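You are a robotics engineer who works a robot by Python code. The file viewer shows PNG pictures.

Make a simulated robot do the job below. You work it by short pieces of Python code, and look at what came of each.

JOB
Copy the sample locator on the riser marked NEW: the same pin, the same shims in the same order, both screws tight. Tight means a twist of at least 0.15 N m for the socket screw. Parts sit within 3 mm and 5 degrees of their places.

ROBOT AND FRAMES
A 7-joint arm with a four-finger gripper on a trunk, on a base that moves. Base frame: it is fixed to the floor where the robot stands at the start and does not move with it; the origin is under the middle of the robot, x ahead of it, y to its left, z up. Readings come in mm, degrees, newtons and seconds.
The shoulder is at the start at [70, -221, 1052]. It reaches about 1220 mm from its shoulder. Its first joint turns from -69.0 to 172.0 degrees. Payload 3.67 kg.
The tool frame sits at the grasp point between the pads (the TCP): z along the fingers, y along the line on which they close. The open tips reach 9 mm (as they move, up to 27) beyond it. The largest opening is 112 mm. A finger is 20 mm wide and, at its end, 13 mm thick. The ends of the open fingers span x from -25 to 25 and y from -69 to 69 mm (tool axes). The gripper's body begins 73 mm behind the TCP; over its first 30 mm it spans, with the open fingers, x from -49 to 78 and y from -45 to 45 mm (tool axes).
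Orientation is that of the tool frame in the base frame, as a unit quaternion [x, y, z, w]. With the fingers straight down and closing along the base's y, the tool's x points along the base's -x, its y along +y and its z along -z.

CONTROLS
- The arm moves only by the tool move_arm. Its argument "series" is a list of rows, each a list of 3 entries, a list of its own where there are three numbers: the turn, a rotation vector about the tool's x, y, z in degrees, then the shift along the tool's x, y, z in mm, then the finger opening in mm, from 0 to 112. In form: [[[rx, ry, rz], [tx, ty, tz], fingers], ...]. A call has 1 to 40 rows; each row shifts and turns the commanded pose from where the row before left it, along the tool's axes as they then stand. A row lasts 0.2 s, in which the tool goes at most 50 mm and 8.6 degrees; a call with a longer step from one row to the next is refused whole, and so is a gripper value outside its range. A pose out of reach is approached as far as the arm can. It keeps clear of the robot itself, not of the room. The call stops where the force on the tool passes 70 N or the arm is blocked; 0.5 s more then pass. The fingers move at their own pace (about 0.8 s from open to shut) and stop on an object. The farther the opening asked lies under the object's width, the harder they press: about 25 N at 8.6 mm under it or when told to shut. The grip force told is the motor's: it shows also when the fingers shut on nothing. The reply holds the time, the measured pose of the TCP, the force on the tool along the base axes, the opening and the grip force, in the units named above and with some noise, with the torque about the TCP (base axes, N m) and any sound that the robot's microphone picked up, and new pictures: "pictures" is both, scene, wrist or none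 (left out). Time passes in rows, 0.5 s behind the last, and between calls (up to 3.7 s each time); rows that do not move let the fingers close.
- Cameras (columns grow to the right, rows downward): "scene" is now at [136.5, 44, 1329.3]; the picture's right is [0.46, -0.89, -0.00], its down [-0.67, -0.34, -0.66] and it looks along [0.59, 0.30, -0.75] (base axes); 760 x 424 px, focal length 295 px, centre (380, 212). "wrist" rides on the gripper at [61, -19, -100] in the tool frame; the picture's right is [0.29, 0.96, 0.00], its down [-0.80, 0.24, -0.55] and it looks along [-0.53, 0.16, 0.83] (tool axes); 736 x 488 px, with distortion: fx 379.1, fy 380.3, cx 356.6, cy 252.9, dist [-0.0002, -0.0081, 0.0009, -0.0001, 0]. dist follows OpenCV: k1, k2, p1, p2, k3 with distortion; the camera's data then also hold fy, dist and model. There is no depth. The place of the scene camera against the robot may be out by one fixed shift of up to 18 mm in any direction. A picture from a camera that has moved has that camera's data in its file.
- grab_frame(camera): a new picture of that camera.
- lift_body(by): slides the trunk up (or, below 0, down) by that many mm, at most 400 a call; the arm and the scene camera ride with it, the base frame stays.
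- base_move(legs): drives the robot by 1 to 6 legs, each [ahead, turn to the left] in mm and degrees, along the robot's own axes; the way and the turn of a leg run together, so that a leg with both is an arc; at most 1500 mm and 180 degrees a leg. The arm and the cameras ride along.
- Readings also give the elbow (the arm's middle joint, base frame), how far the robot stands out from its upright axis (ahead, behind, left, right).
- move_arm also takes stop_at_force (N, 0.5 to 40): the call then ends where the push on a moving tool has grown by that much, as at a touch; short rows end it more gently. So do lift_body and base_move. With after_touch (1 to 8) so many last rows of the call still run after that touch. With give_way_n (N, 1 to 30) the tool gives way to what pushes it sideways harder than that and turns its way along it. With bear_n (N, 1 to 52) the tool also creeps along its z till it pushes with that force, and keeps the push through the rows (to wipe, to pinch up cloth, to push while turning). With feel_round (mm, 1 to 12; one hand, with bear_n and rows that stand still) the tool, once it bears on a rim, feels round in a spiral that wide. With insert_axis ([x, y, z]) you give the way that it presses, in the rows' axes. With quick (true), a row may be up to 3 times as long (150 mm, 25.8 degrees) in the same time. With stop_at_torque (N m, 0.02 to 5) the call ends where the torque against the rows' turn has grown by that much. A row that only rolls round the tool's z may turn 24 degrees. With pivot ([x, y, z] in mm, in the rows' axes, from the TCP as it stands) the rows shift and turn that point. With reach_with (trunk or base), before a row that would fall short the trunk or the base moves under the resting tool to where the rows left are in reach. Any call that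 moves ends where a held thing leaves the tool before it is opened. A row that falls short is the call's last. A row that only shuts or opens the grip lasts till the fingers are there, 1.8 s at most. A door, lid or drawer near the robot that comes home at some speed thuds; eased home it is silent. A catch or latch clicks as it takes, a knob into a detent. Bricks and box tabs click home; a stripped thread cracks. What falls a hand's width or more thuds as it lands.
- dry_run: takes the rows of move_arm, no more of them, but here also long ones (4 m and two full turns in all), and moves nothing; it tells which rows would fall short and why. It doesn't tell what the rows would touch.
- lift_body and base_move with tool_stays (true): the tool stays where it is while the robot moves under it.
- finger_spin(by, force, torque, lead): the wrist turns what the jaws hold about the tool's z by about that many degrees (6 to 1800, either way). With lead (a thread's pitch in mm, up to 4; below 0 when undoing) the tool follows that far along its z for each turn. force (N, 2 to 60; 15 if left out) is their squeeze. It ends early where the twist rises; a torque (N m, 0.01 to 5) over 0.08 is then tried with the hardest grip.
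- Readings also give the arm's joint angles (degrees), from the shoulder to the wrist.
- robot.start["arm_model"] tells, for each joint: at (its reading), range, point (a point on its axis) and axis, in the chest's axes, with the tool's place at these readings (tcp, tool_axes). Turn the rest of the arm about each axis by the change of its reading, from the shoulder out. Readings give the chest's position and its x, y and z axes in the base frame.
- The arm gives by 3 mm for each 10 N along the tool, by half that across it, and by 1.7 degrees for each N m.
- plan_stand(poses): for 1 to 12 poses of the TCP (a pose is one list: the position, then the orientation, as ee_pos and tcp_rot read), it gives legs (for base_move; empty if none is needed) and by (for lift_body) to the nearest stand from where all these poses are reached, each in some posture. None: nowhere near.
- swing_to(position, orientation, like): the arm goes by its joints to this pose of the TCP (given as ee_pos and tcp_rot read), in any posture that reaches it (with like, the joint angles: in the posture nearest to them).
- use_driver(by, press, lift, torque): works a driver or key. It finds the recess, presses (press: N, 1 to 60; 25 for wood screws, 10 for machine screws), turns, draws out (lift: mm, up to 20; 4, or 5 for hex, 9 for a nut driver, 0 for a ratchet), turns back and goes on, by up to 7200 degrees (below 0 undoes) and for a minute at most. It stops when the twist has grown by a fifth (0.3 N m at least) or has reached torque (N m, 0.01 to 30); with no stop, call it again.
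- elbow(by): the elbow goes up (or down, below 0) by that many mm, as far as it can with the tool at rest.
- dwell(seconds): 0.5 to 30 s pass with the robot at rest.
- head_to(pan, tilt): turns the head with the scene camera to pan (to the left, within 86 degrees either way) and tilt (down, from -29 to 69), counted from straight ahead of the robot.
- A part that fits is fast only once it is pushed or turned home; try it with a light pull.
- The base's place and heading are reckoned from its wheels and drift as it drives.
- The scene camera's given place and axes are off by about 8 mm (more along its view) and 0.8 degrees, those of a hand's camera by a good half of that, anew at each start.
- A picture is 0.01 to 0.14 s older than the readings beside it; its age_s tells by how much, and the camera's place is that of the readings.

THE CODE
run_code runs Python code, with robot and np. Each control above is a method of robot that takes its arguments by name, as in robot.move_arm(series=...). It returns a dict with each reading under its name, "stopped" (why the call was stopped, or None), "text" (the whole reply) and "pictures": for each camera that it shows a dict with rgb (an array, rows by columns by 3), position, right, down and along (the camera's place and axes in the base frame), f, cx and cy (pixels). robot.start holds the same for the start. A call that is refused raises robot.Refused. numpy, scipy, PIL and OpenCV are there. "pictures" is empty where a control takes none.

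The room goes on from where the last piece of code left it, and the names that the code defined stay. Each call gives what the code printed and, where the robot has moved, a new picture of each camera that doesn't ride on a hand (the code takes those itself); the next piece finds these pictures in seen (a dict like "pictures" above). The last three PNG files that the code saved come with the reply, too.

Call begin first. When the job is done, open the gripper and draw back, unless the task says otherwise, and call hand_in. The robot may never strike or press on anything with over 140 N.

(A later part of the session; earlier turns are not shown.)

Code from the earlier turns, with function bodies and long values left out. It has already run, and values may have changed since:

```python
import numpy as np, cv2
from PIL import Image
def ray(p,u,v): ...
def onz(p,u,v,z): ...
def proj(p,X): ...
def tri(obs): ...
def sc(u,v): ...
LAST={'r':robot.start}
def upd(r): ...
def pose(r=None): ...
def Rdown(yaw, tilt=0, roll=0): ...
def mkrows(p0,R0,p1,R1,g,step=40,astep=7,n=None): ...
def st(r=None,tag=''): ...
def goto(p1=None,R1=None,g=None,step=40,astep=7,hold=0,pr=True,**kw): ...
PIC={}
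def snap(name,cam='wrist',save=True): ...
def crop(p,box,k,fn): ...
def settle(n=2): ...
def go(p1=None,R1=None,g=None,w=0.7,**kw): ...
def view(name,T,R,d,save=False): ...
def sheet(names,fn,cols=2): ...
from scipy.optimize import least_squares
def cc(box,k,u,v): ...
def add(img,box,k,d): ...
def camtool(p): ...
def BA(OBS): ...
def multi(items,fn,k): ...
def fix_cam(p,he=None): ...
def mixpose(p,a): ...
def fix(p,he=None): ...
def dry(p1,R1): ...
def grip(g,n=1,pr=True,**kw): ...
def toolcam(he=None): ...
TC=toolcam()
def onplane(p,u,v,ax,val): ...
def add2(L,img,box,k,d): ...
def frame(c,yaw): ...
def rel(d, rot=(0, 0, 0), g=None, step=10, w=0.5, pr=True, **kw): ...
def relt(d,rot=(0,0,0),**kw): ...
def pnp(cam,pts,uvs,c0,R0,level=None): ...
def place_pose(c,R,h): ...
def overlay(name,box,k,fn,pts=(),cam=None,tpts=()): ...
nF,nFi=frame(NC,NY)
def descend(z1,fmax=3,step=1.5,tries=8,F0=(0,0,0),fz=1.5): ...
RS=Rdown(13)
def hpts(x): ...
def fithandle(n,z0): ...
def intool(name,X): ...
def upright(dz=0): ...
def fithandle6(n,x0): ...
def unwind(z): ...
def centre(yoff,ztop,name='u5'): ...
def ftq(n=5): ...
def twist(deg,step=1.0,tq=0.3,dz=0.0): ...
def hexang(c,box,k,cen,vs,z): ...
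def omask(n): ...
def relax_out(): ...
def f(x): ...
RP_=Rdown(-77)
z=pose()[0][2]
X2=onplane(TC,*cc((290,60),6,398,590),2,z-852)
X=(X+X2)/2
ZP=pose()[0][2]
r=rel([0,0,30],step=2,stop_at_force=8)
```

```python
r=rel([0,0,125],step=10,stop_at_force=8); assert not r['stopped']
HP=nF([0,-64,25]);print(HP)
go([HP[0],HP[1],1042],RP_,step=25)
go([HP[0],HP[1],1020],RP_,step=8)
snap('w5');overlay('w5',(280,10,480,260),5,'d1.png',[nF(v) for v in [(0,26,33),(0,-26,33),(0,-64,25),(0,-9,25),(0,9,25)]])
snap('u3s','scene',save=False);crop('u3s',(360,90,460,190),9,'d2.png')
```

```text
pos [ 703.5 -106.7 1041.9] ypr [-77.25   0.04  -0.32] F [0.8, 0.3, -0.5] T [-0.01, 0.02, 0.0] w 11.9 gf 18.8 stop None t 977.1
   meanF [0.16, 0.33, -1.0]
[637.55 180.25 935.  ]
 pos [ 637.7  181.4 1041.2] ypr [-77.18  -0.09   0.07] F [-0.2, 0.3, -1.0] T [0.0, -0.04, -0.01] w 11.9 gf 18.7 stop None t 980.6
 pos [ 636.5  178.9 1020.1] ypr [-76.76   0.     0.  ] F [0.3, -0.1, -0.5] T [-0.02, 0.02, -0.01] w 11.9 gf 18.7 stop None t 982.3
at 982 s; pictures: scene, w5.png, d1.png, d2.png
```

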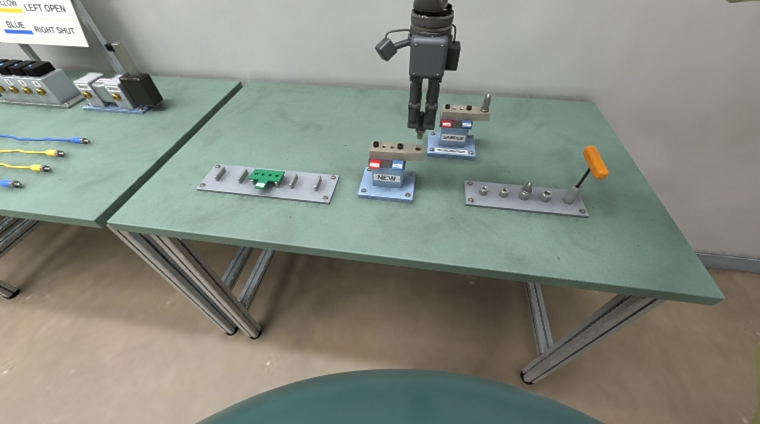

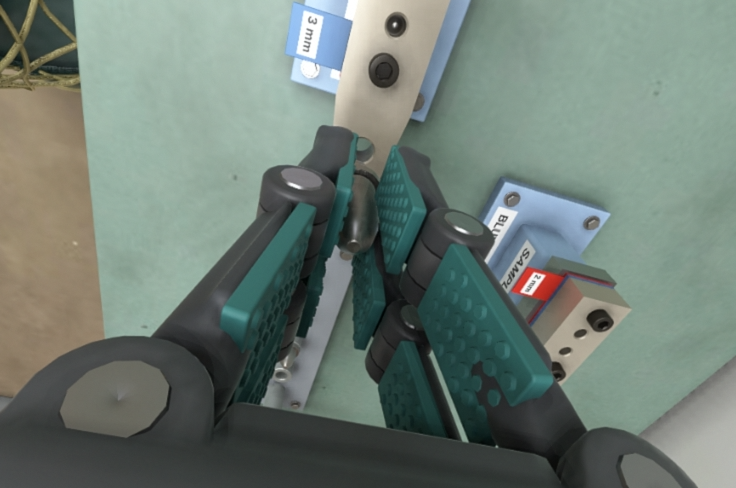

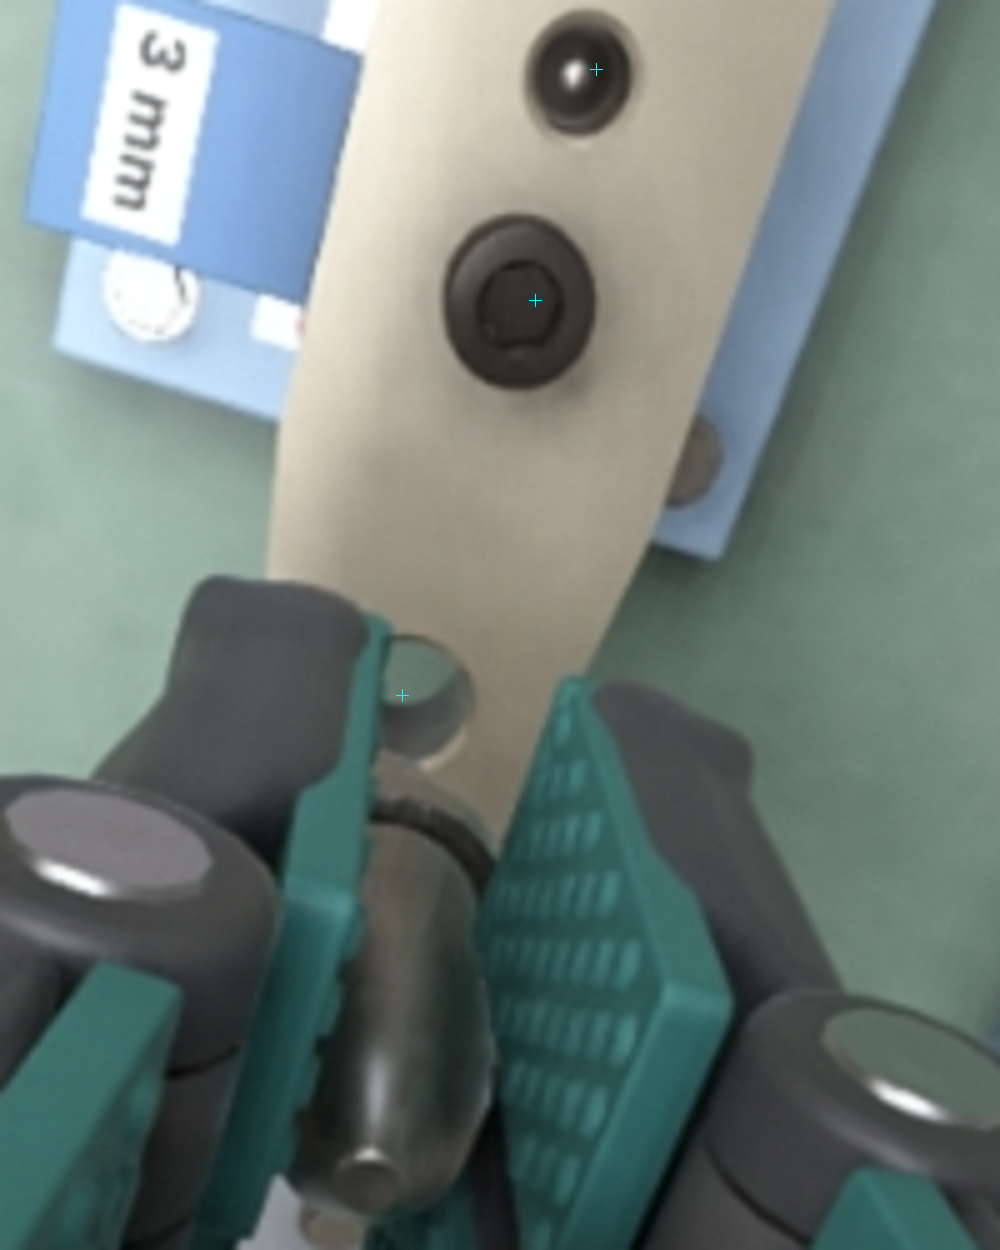

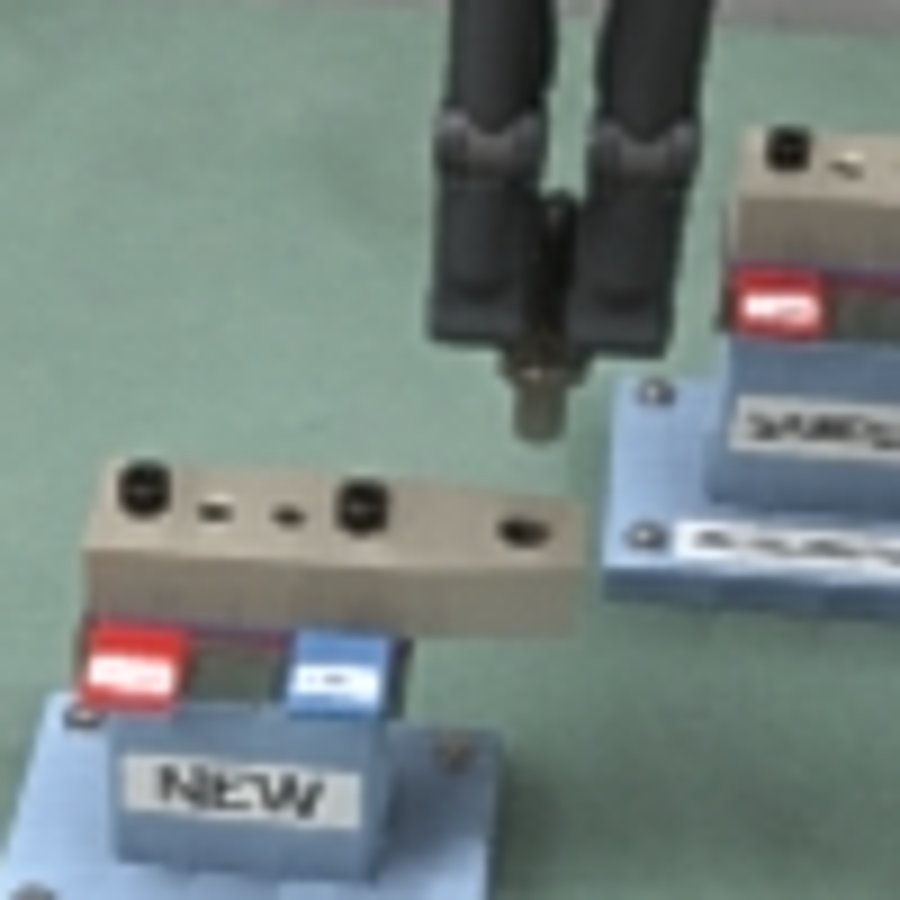

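```python
z=pose()[0][2];b=(280,10)
Xh=onplane(TC,*cc(b,5,407,703),2,z-935);Xs=onplane(TC,*cc(b,5,519,303),2,z-943);Xd=onplane(TC,*cc(b,5,581,74),2,z-935)
print(Xh,Xs,Xd, Xs+(Xs-Xd)*38/17)
print('bore in w4',onplane(TC,*cc((280,110),6,453,292),2,916.6-847.5))
relt([Xh[0]-0.3,Xh[1]+0.6,0])
r=rel([0,0,996-pose()[0][2]],step=3,stop_at_force=3)
snap('w6',save=False);crop('w6',(280,10,480,260),5,'d1.png')
snap('u3s','scene',save=False);crop('u3s',(360,90,460,190),9,'d2.png')
```

```text
[ 0.57  2.23 85.1 ] [38.63  0.49 77.1 ] [55.57  0.65 85.1 ] [ 0.77  0.13 59.22]
bore in w4 [ 1.38 -0.94 69.1 ]
 pos [ 641.   178.  1019.3] ypr [-76.67   0.05   0.25] F [-0.1, 0.1, -0.3] T [-0.02, 0.0, 0.02] w 11.9 gf 19.3 stop None t 983.2
   meanF [-0.23, 0.42, -0.72]
 pos [640.4 180.4 995.9] ypr [-76.67   0.07   0.09] F [-0.4, -0.3, -0.6] T [-0.02, -0.03, 0.0] w 11.9 gf 18.8 stop None t 985.7
   meanF [-0.16, -0.05, -1.1]
at 986 s; pictures: scene, d1.png, d2.png
```

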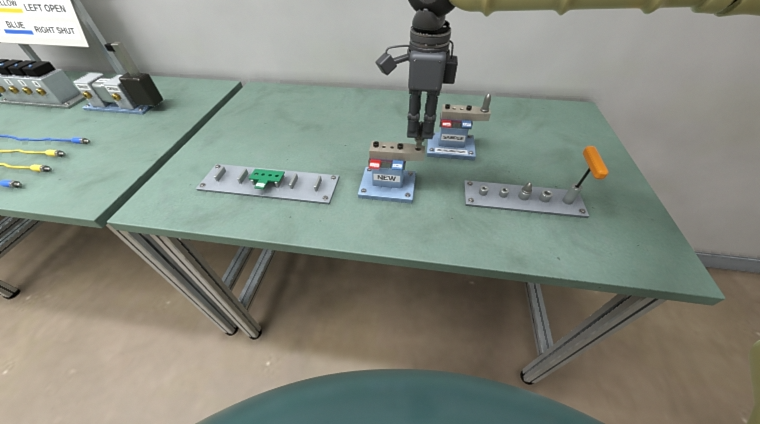

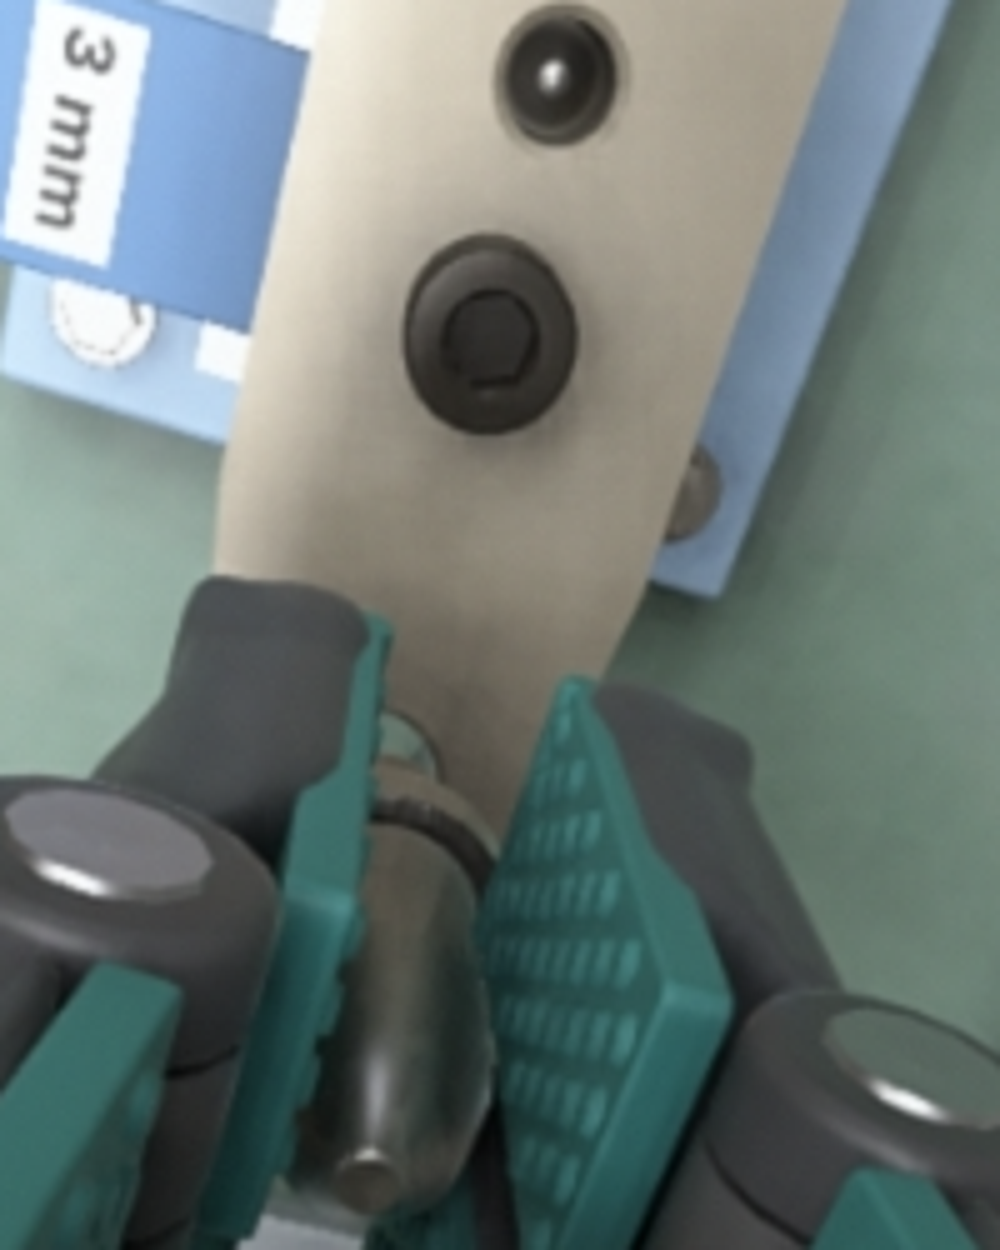

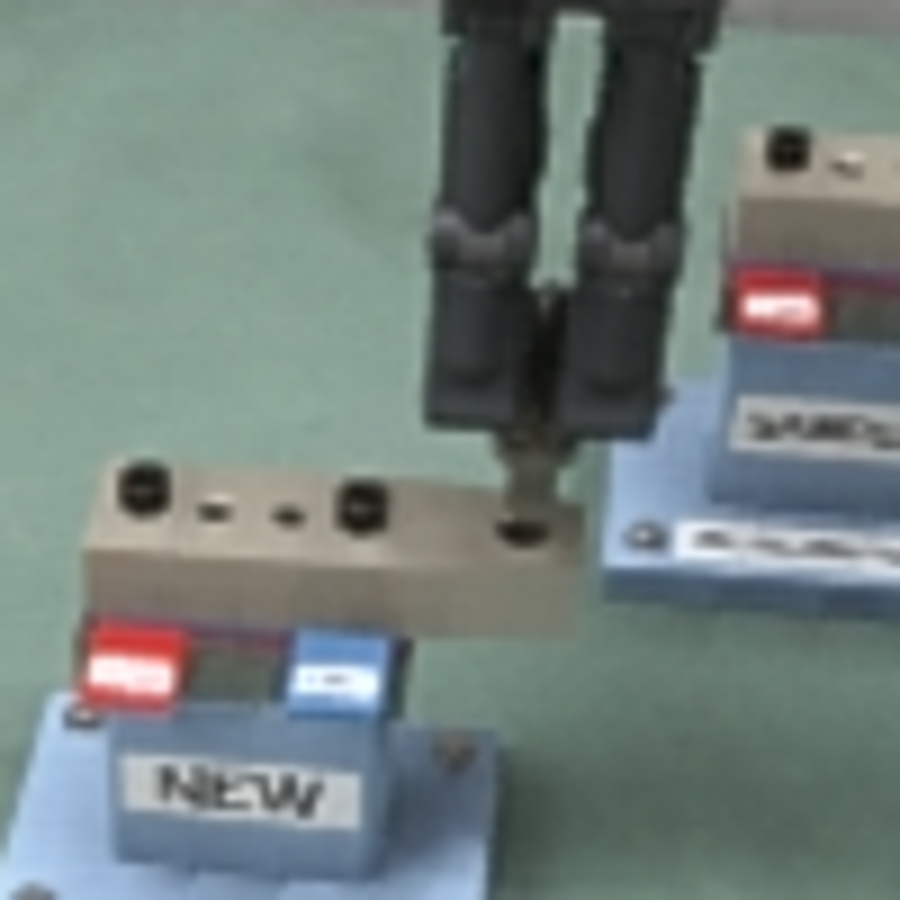

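```python
z=pose()[0][2];b=(280,10)
P=lambda u,v,zz=935: onplane(TC,*cc(b,5,u,v),2,z-zz)
Xs=P(490,338,943);Xd=P(560,76);print(Xs,Xd)
print('edges',P(222,465),P(305,55),P(645,590),P(846,0))
print('taper',P(215,570),P(603,675))
print('arc',P(392,712),P(420,730),P(440,765),P(444,780))
z5=1020.1
A=np.array([onplane(TC,*cc(b,5,u,v),2,z5-935)[:2] for u,v in [(400,634),(430,638),(458,658),(476,695),(468,738),(448,761),(425,771)]])
s_=least_squares(lambda x:np.linalg.norm(A-x[:2],axis=1)-x[2],[0,0,7]);print('w5 circle',s_.x)
```

```text
[38.7 -3.2 52.9] [55.54 -3.08 60.9 ]
edges [ 22.65 -20.07  60.9 ] [ 51.56 -21.04  60.9 ] [23.07 15.81 60.9 ] [65.7  14.77 60.9 ]
taper [ 14.5  -18.67  60.9 ] [15.41 14.93 60.9 ]
arc [ 7.24 -1.3  60.9 ] [ 6.41  1.47 60.9 ] [ 3.92  4.05 60.9 ] [ 2.72  4.8  60.9 ]
w5 circle [0.25 2.13 7.05]
at 986 s; pictures: none, as the robot has not moved
```

```python
relt([0,-0.7,0])
r=rel([0,0,-26],step=1.2,stop_at_force=4);print(r['text'])
snap('u3s','scene',save=False);crop('u3s',(360,90,460,190),9,'d2.png')
```

```text
pos [639.5 180.6 995.3] ypr [-76.67   0.07   0.09] F [0.2, 0.7, -0.8] T [0.0, 0.0, 0.02] w 11.9 gf 18.8 stop None t 986.7
   meanF [0.15, -0.41, -1.0]
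STOP pos [639.2 179.9 984.5] ypr [-76.67   0.23   0.11] F [-1.3, 1.9, 0.1] T [0.05, 0.05, 0.03] w 11.9 gf 18.9 stop stopped in row 12: the force on the tool changed by as much as was asked; the commanded pose now lies on the row's line, as far along as the tool got t 989.8
 pos [639.2 179.9 984.5] ypr [-76.67   0.23   0.11] F [-1.9, 1.3, 0.3] T [0.05, 0.05, 0.01] w 11.9 gf 18.7 stop None t 990.3
   meanF [-1.12, 0.86, -0.21]
t: 989.8
ee_pos: [639.2, 179.9, 984.5]
tcp_rot: [0.62, 0.784, 0.002, -0.001]
ft_force: [-1.3, 1.9, 0.1]
ft_torque: [0.05, 0.05, 0.03]
width: 11.9
gripper_force: 18.9
joint angles: [118.3, 37.4, 73.6, 110.9, 111.4, 83.8, -12.0]
elbow: [619.5, -300.0, 1247.0]
joints allow a turn about the tool's z of: [220.0, -160.0]
trunk travel left (down, up): [-496.0, 344.0]
robot x, y, heading: [-1.4, 1.6, 22.1]
stands out: [715.0, 280.0, 300.0, 596.0]
chest position: [-0.5, -0.2, 1048.0]
chest axes: [[0.9259, 0.3779, -0.0002], [-0.3779, 0.9259, 0.0003], [0.0002, -0.0002, 1.0]]
head pan, tilt: [0.0, 48.0]
stopped in row 12: the force on the tool changed by as much as was asked; the commanded pose now lies on the row's line, as far along as the tool got
at 990 s; pictures: scene, d2.png
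```

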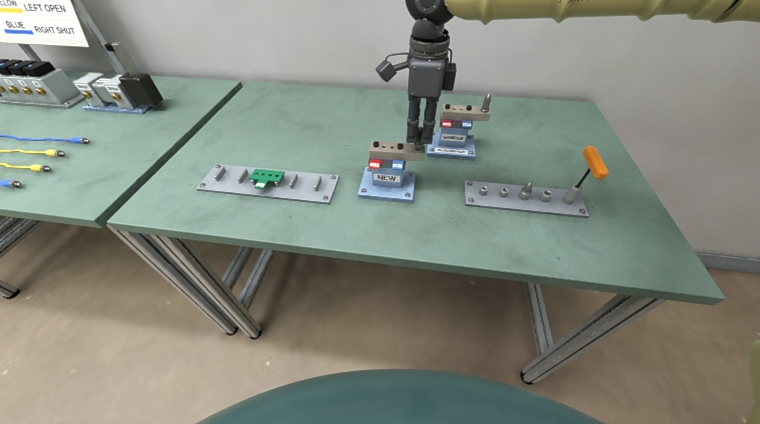

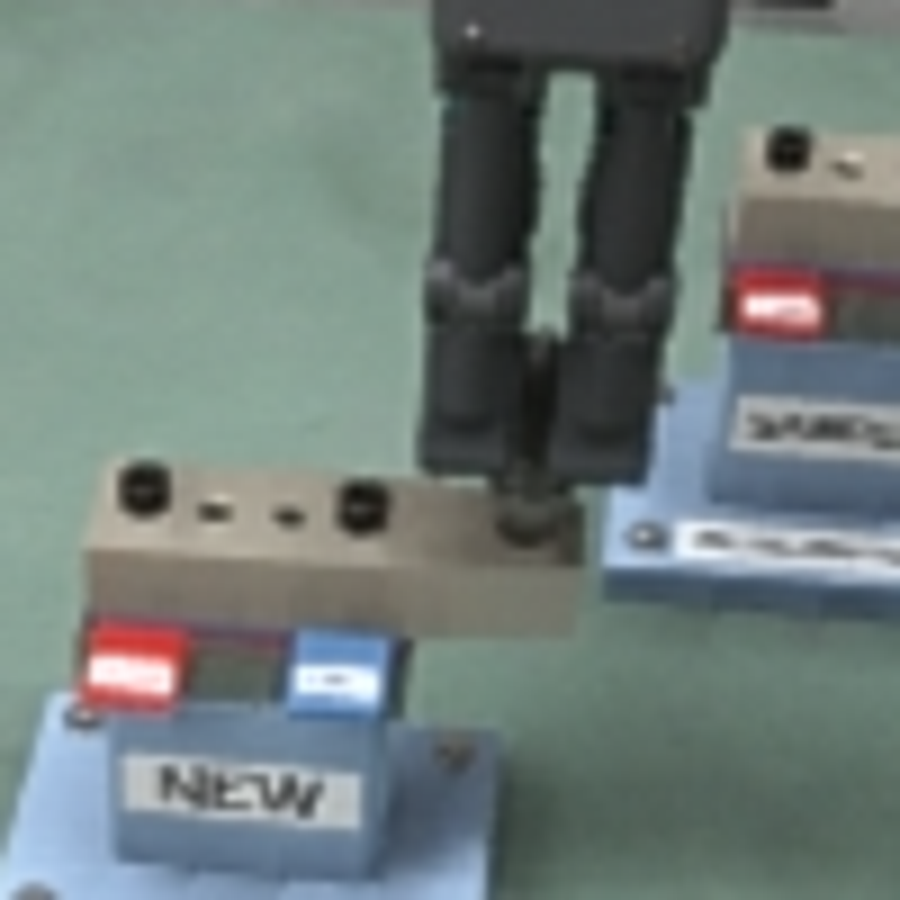

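```python
rel([-0.4,0.3,0])
r=rel([0,0,-15],step=1.0,stop_at_force=8);print(r['text'])
```

```text
pos [639.2 180.2 984.6] ypr [-76.67  -0.32  -0.04] F [0.3, -2.3, -2.3] T [-0.09, 0.04, 0.0] w 11.9 gf 18.9 stop None t 991.1
   meanF [-0.33, -1.44, -2.26]
STOP pos [639.1 180.  978.9] ypr [-76.67  -0.32  -0.04] F [1.0, -3.0, -0.7] T [-0.1, -0.04, 0.05] w 11.9 gf 19.0 stop stopped in row 10: the force on the tool changed by as much as was asked; the commanded pose now lies on the row's line, as far along as the tool got t 993.7
 pos [639.1 180.  978.9] ypr [-76.67  -0.32  -0.04] F [1.3, -1.7, -0.3] T [-0.12, -0.04, 0.02] w 11.9 gf 18.2 stop None t 994.2
   meanF [0.79, -2.93, -0.3]
t: 993.7
ee_pos: [639.1, 180.0, 978.9]
tcp_rot: [0.62, 0.784, -0.002, 0.002]
ft_force: [1.0, -3.0, -0.7]
ft_torque: [-0.1, -0.04, 0.05]
width: 11.9
gripper_force: 19.0
joint angles: [118.1, 37.2, 73.2, 111.1, 111.0, 83.5, -11.8]
elbow: [615.8, -295.3, 1242.1]
joints allow a turn about the tool's z of: [220.0, -160.0]
trunk travel left (down, up): [-496.0, 344.0]
robot x, y, heading: [-1.4, 1.6, 22.1]
stands out: [715.0, 280.0, 300.0, 595.0]
chest position: [-0.4, -0.5, 1047.9]
chest axes: [[0.9259, 0.3778, -0.0001], [-0.3778, 0.9259, 0.0006], [0.0004, -0.0005, 1.0]]
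head pan, tilt: [0.0, 48.0]
stopped in row 10: the force on the tool changed by as much as was asked; the commanded pose now lies on the row's line, as far along as the tool got
at 994 s; pictures: scene
```

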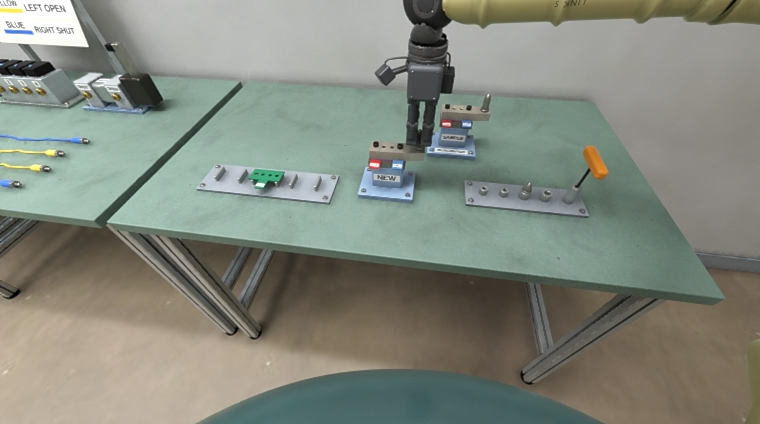

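```python
rel([0.1,-0.3,0])
r=rel([0,0,-12],step=0.8,stop_at_force=18);print(r['text'])
snap('w7',save=False);multi([('w6',(280,110,160,180)),('w7',(280,110,160,180))],'d1.png',5)
snap('u3s','scene',save=False);crop('u3s',(360,90,460,190),9,'d2.png')
```

```text
pos [639.1 180.  978.9] ypr [-76.67  -0.32  -0.04] F [0.2, -2.0, 0.1] T [-0.15, -0.02, 0.01] w 11.9 gf 18.5 stop None t 995.0
   meanF [0.6, -2.83, -0.38]
!! heard: snap
 pos [639.6 179.3 973.8] ypr [-76.68  -0.02   0.16] F [-0.6, -0.7, 14.4] T [-0.03, 0.02, 0.0] w 11.9 gf 18.6 stop None t 998.7
   meanF [0.27, -0.82, 13.92]
t: 998.2
ee_pos: [639.6, 179.3, 973.8]
tcp_rot: [0.62, 0.784, 0.001, 0.001]
ft_force: [-0.3, -0.2, 14.6]
ft_torque: [-0.07, 0.06, -0.02]
width: 11.9
gripper_force: 18.9
joint angles: [117.8, 37.4, 73.0, 111.3, 110.5, 82.9, -11.7]
elbow: [620.6, -299.9, 1243.8]
joints allow a turn about the tool's z of: [220.0, -160.0]
trunk travel left (down, up): [-496.0, 344.0]
robot x, y, heading: [-1.4, 1.6, 22.1]
stands out: [714.0, 280.0, 300.0, 596.0]
chest position: [0.0, -0.6, 1047.3]
chest axes: [[0.9259, 0.3778, 0.0006], [-0.3778, 0.9259, 0.0003], [-0.0004, -0.0005, 1.0]]
head pan, tilt: [0.0, 48.0]
heard: snap
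at 999 s; pictures: scene, d1.png, d2.png
```

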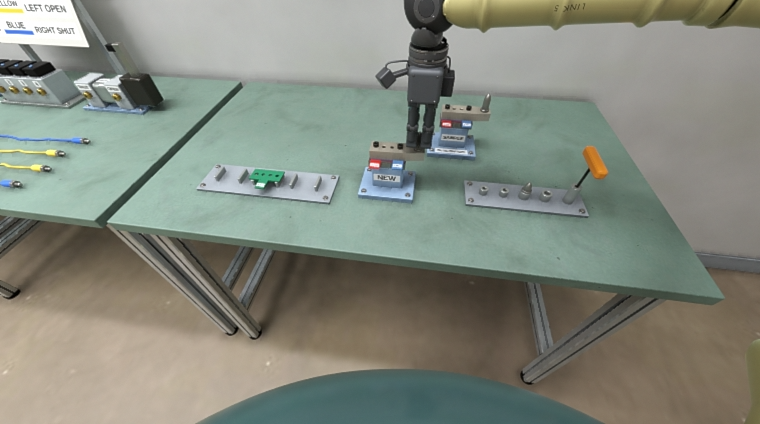

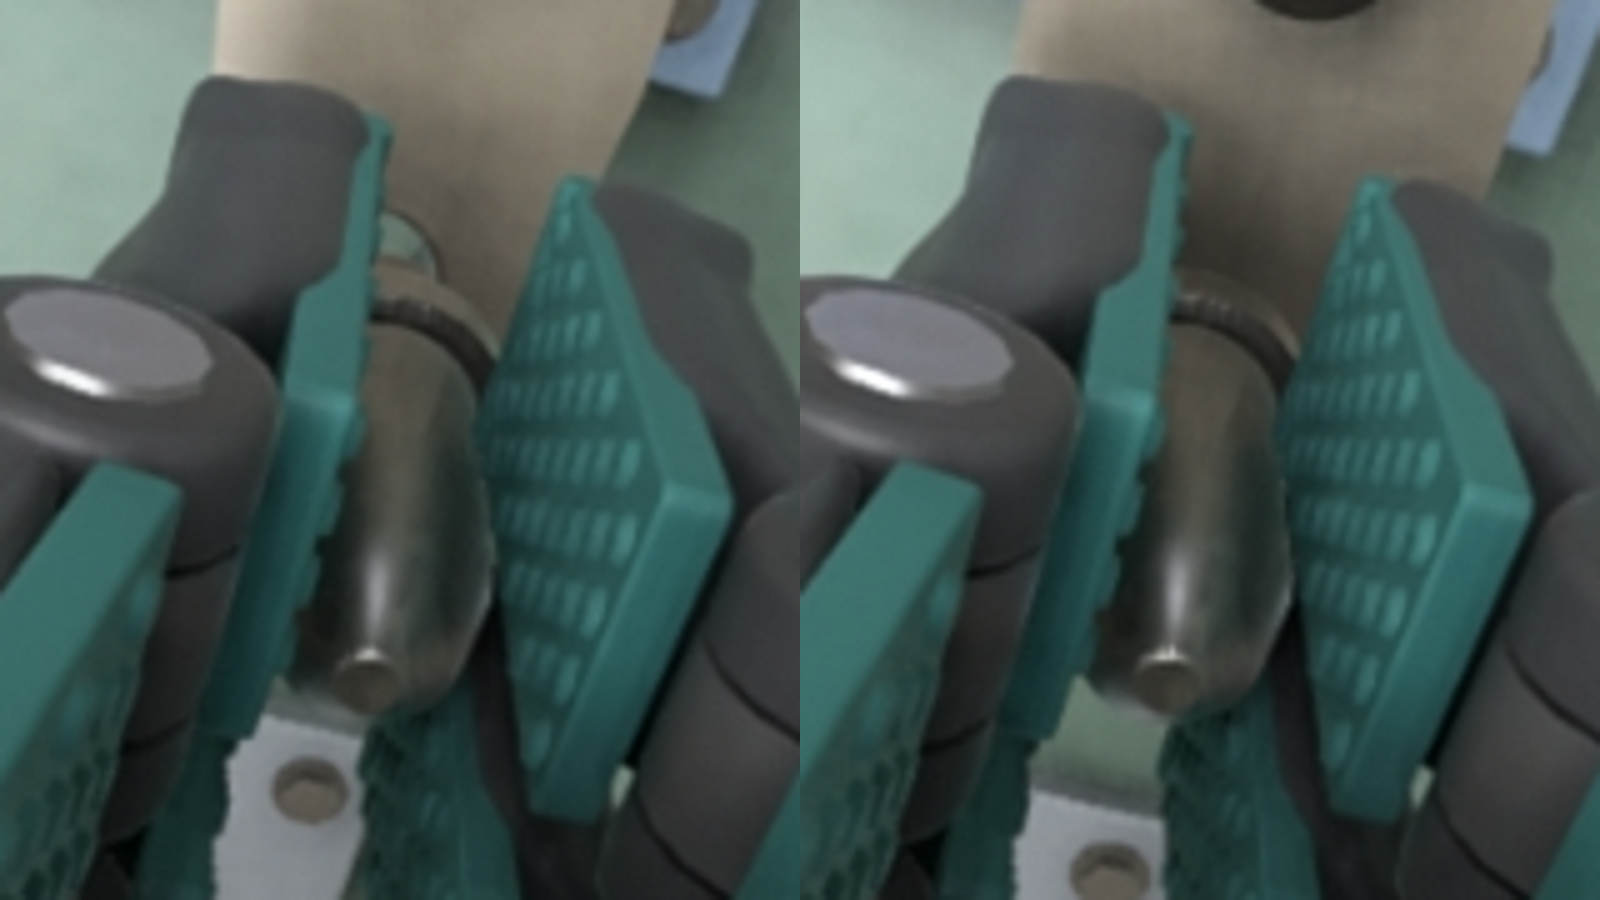

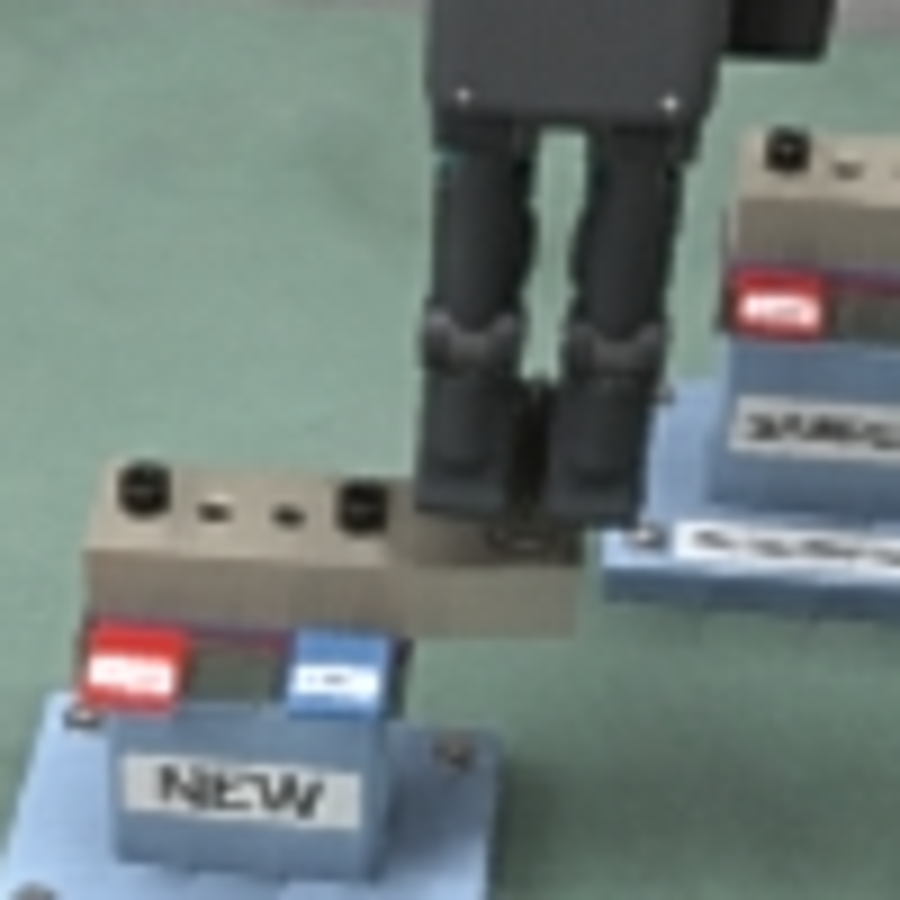

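```python
for i in range(10):
    rel([0,0,1.0 if LAST['r']['mean force'][2]<5 else 2.0],step=0.5,pr=False)
    F=LAST['r']['mean force'];print(pose()[0][2],F)
    if F[2]<-3 or pose()[0][2]>976.5: break
```

```text
973.8 [-0.22, -0.38, 8.66]
973.8 [-0.54, -0.18, 4.53]
973.8 [0.42, -2.26, 2.82]
973.8 [0.39, -2.17, 0.43]
973.8 [-0.9, 0.7, -2.45]
973.9 [-0.96, -1.72, -4.8]
at 1006 s; pictures: scene
```

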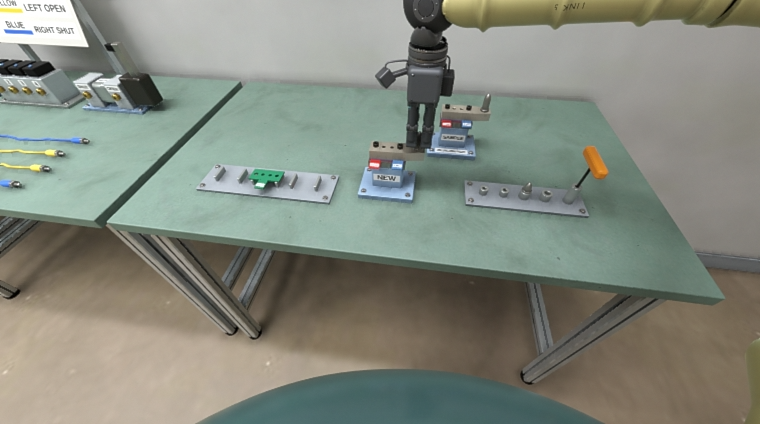

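```python
rel([0,0,-2.5],step=0.5)
grip(20,1);grip(40,2)
r=rel([0,0,70],step=8,stop_at_force=5); assert not r['stopped']
go([590,190,1060],RS,g=112)
view('z1',nF([0,-20,30]),Rdown(13,-35),100)
go([580,190,1070],RS)
go([720,110,1080],Rdown(13,-10))
view('z2',[834,115,942],Rdown(13,-35),100)
go([700,110,1090],RS)
def rot180(n,box,k):
    x0,y0,x1,y1=box
    return np.array(Image.fromarray(PIC[n]['rgb'][y0:y1,x0:x1][::-1,::-1]).resize(((x1-x0)*k,(y1-y0)*k),Image.BICUBIC))
Image.fromarray(np.hstack([rot180('z1',(220,70,520,340),3),rot180('z2',(220,70,520,340),3)])).save('d1.png')
```

```text
pos [639.7 179.5 973.9] ypr [-76.6   -0.23  -0.11] F [-0.5, -2.1, 0.6] T [-0.09, 0.04, -0.03] w 11.9 gf 18.8 stop None t 1007.2
   meanF [-0.21, -1.64, 0.8]
 pos [638.7 180.2 973.2] ypr [-76.6   -0.16  -0.02] F [-0.5, -0.4, -0.3] T [0.01, 0.0, 0.02] w 20.2 gf 0.0 stop None t 1007.8
 pos [640.2 181.8 973.8] ypr [-76.6   -0.16  -0.02] F [0.5, 1.1, 0.7] T [0.01, -0.04, -0.01] w 40.4 gf 0.1 stop None t 1008.6
 pos [ 638.6  181.2 1043.2] ypr [-76.6   -0.16  -0.02] F [-0.6, 0.8, -0.6] T [0.01, 0.0, 0.0] w 40.4 gf 0.1 stop None t 1012.3
   meanF [-0.11, 0.1, -0.04]
 pos [ 590.1  190.2 1060. ] ypr [12.74 -0.37  0.19] F [0.0, -0.4, 0.2] T [0.01, 0.01, 0.02] w 111.6 gf 0.0 stop None t 1016.0
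 pos [542.8 185.6 979.1] ypr [ 12.82 -34.81   0.2 ] F [-1.0, 0.3, -0.3] T [0.05, 0.0, 0.0] w 111.6 gf 0.1 stop None t 1018.4
 pos [ 578.   190.9 1068.9] ypr [13.44 -0.1  -0.13] F [0.5, 1.0, -1.7] T [0.02, -0.03, 0.0] w 111.6 gf 0.1 stop None t 1020.6
 pos [ 722.   110.4 1079.9] ypr [13.03 -9.92 -0.09] F [-0.3, 0.2, -0.2] T [-0.04, 0.0, 0.0] w 111.6 gf 0.1 stop None t 1022.8
 pos [748.3  78.3 979.6] ypr [ 12.93 -35.04  -0.1 ] F [0.1, -0.8, 0.2] T [-0.02, 0.01, -0.02] w 111.6 gf 0.0 stop None t 1025.1
 pos [ 699.2  108.4 1089.7] ypr [12.86 -0.1  -0.13] F [-0.1, 0.0, 0.2] T [-0.02, 0.0, 0.01] w 111.6 gf 0.0 stop None t 1027.6
at 1028 s; pictures: scene, d1.png
```

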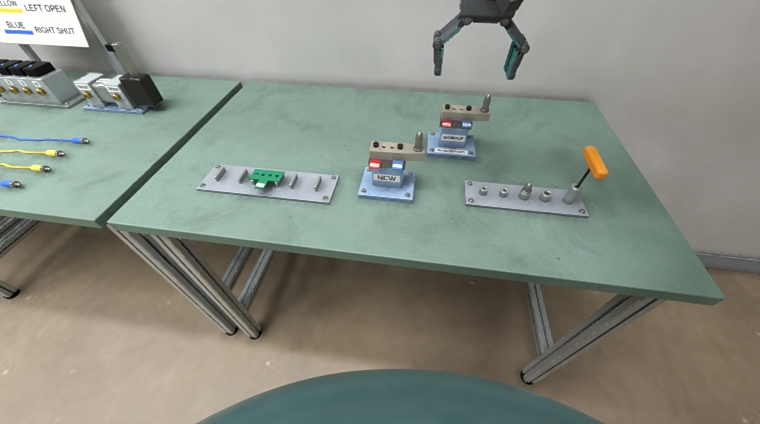

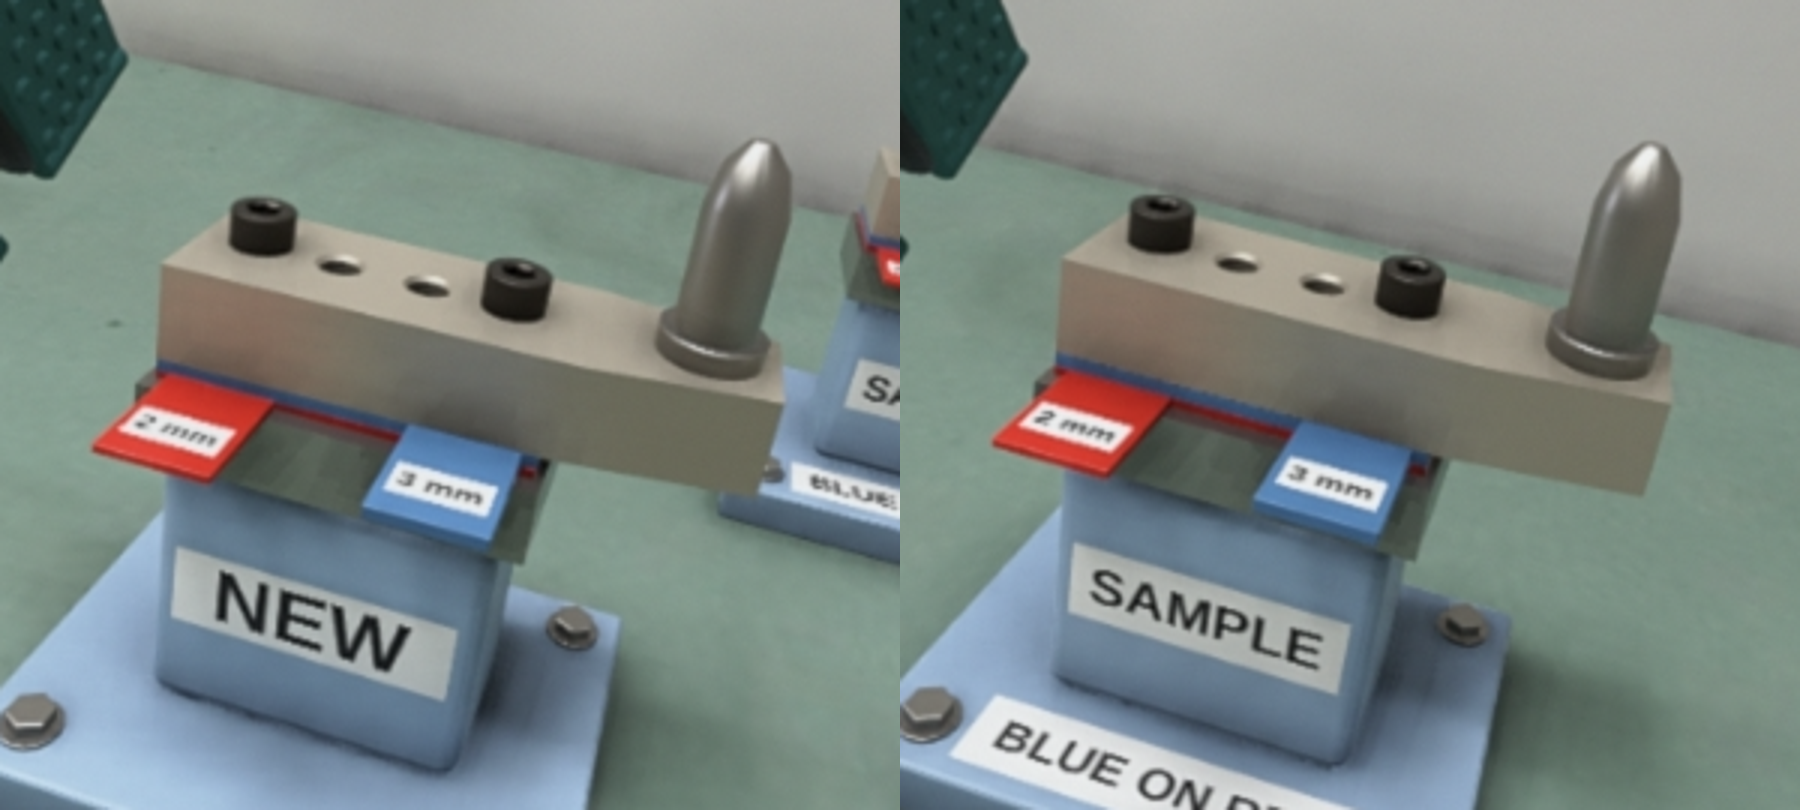

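```python
go([620,40,1150],RS)
go([480,-120,1180],RS)
snap('end','scene',save=False);crop('end',(180,70,640,240),4,'d1.png')
```

```text
pos [ 620.6   41.3 1149.6] ypr [12.86 -0.01  0.11] F [0.5, -0.3, 0.1] T [0.03, 0.01, 0.0] w 111.6 gf 0.1 stop None t 1029.6
 pos [ 479.6 -120.9 1179.7] ypr [12.86  0.1   0.13] F [0.7, 0.6, -1.3] T [-0.01, 0.02, -0.01] w 111.6 gf 0.1 stop None t 1031.9
at 1032 s; pictures: scene, d1.png
```

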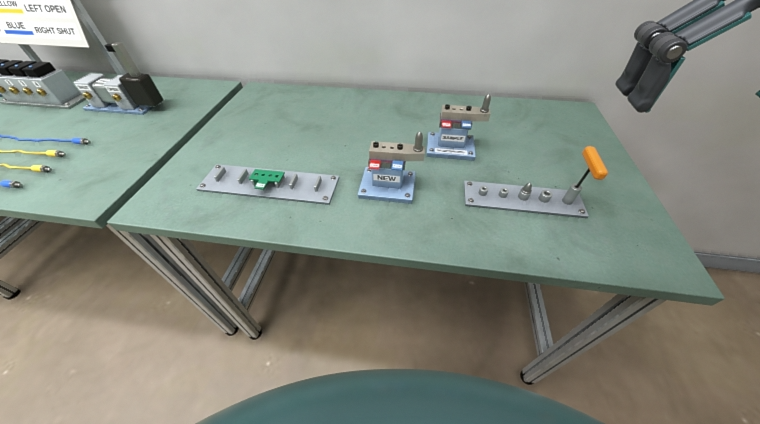

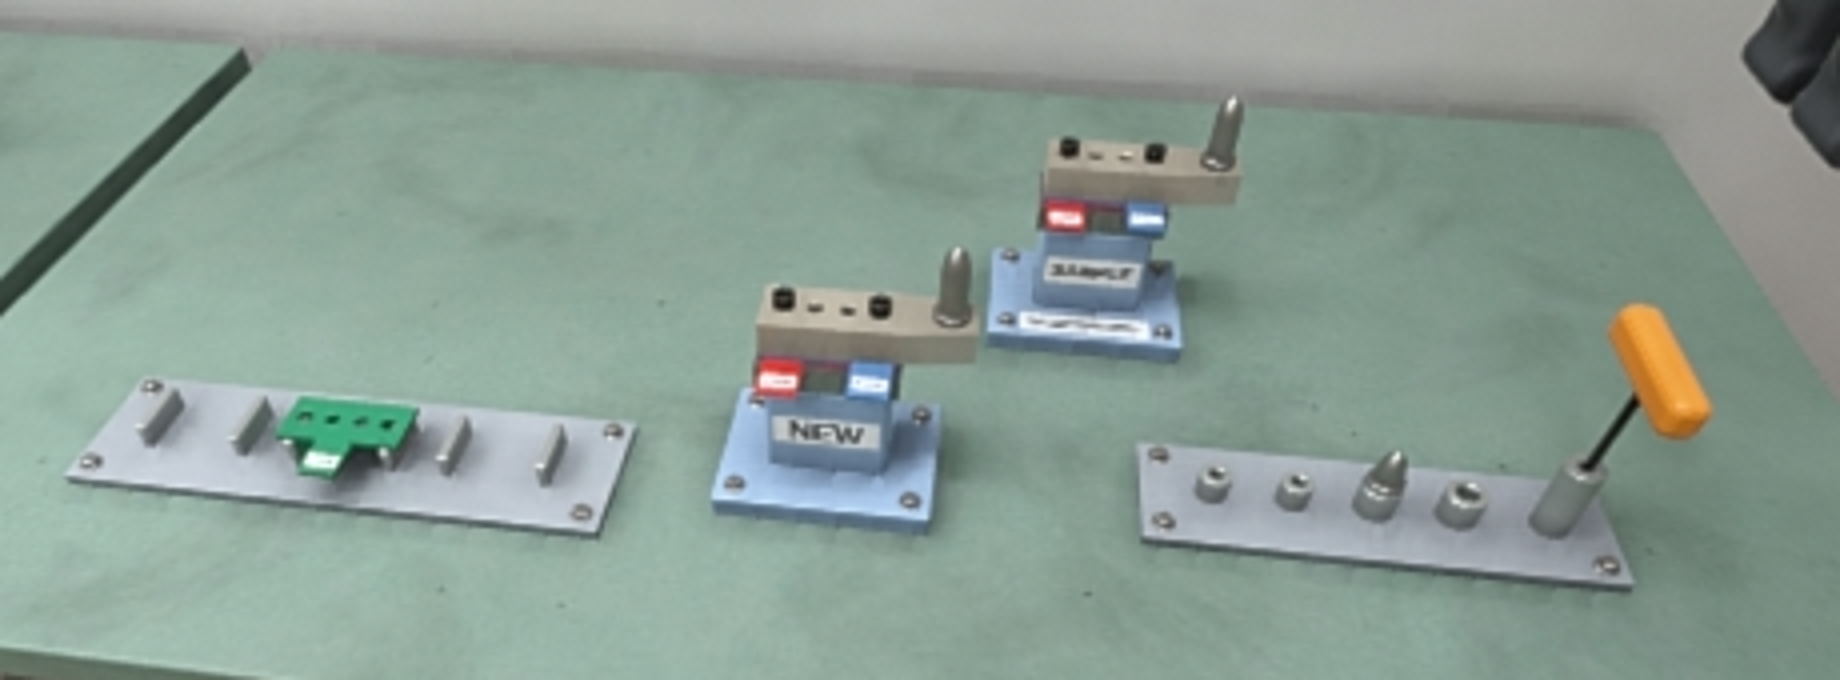

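Request:
hand_in()

```text
Handed in.
```

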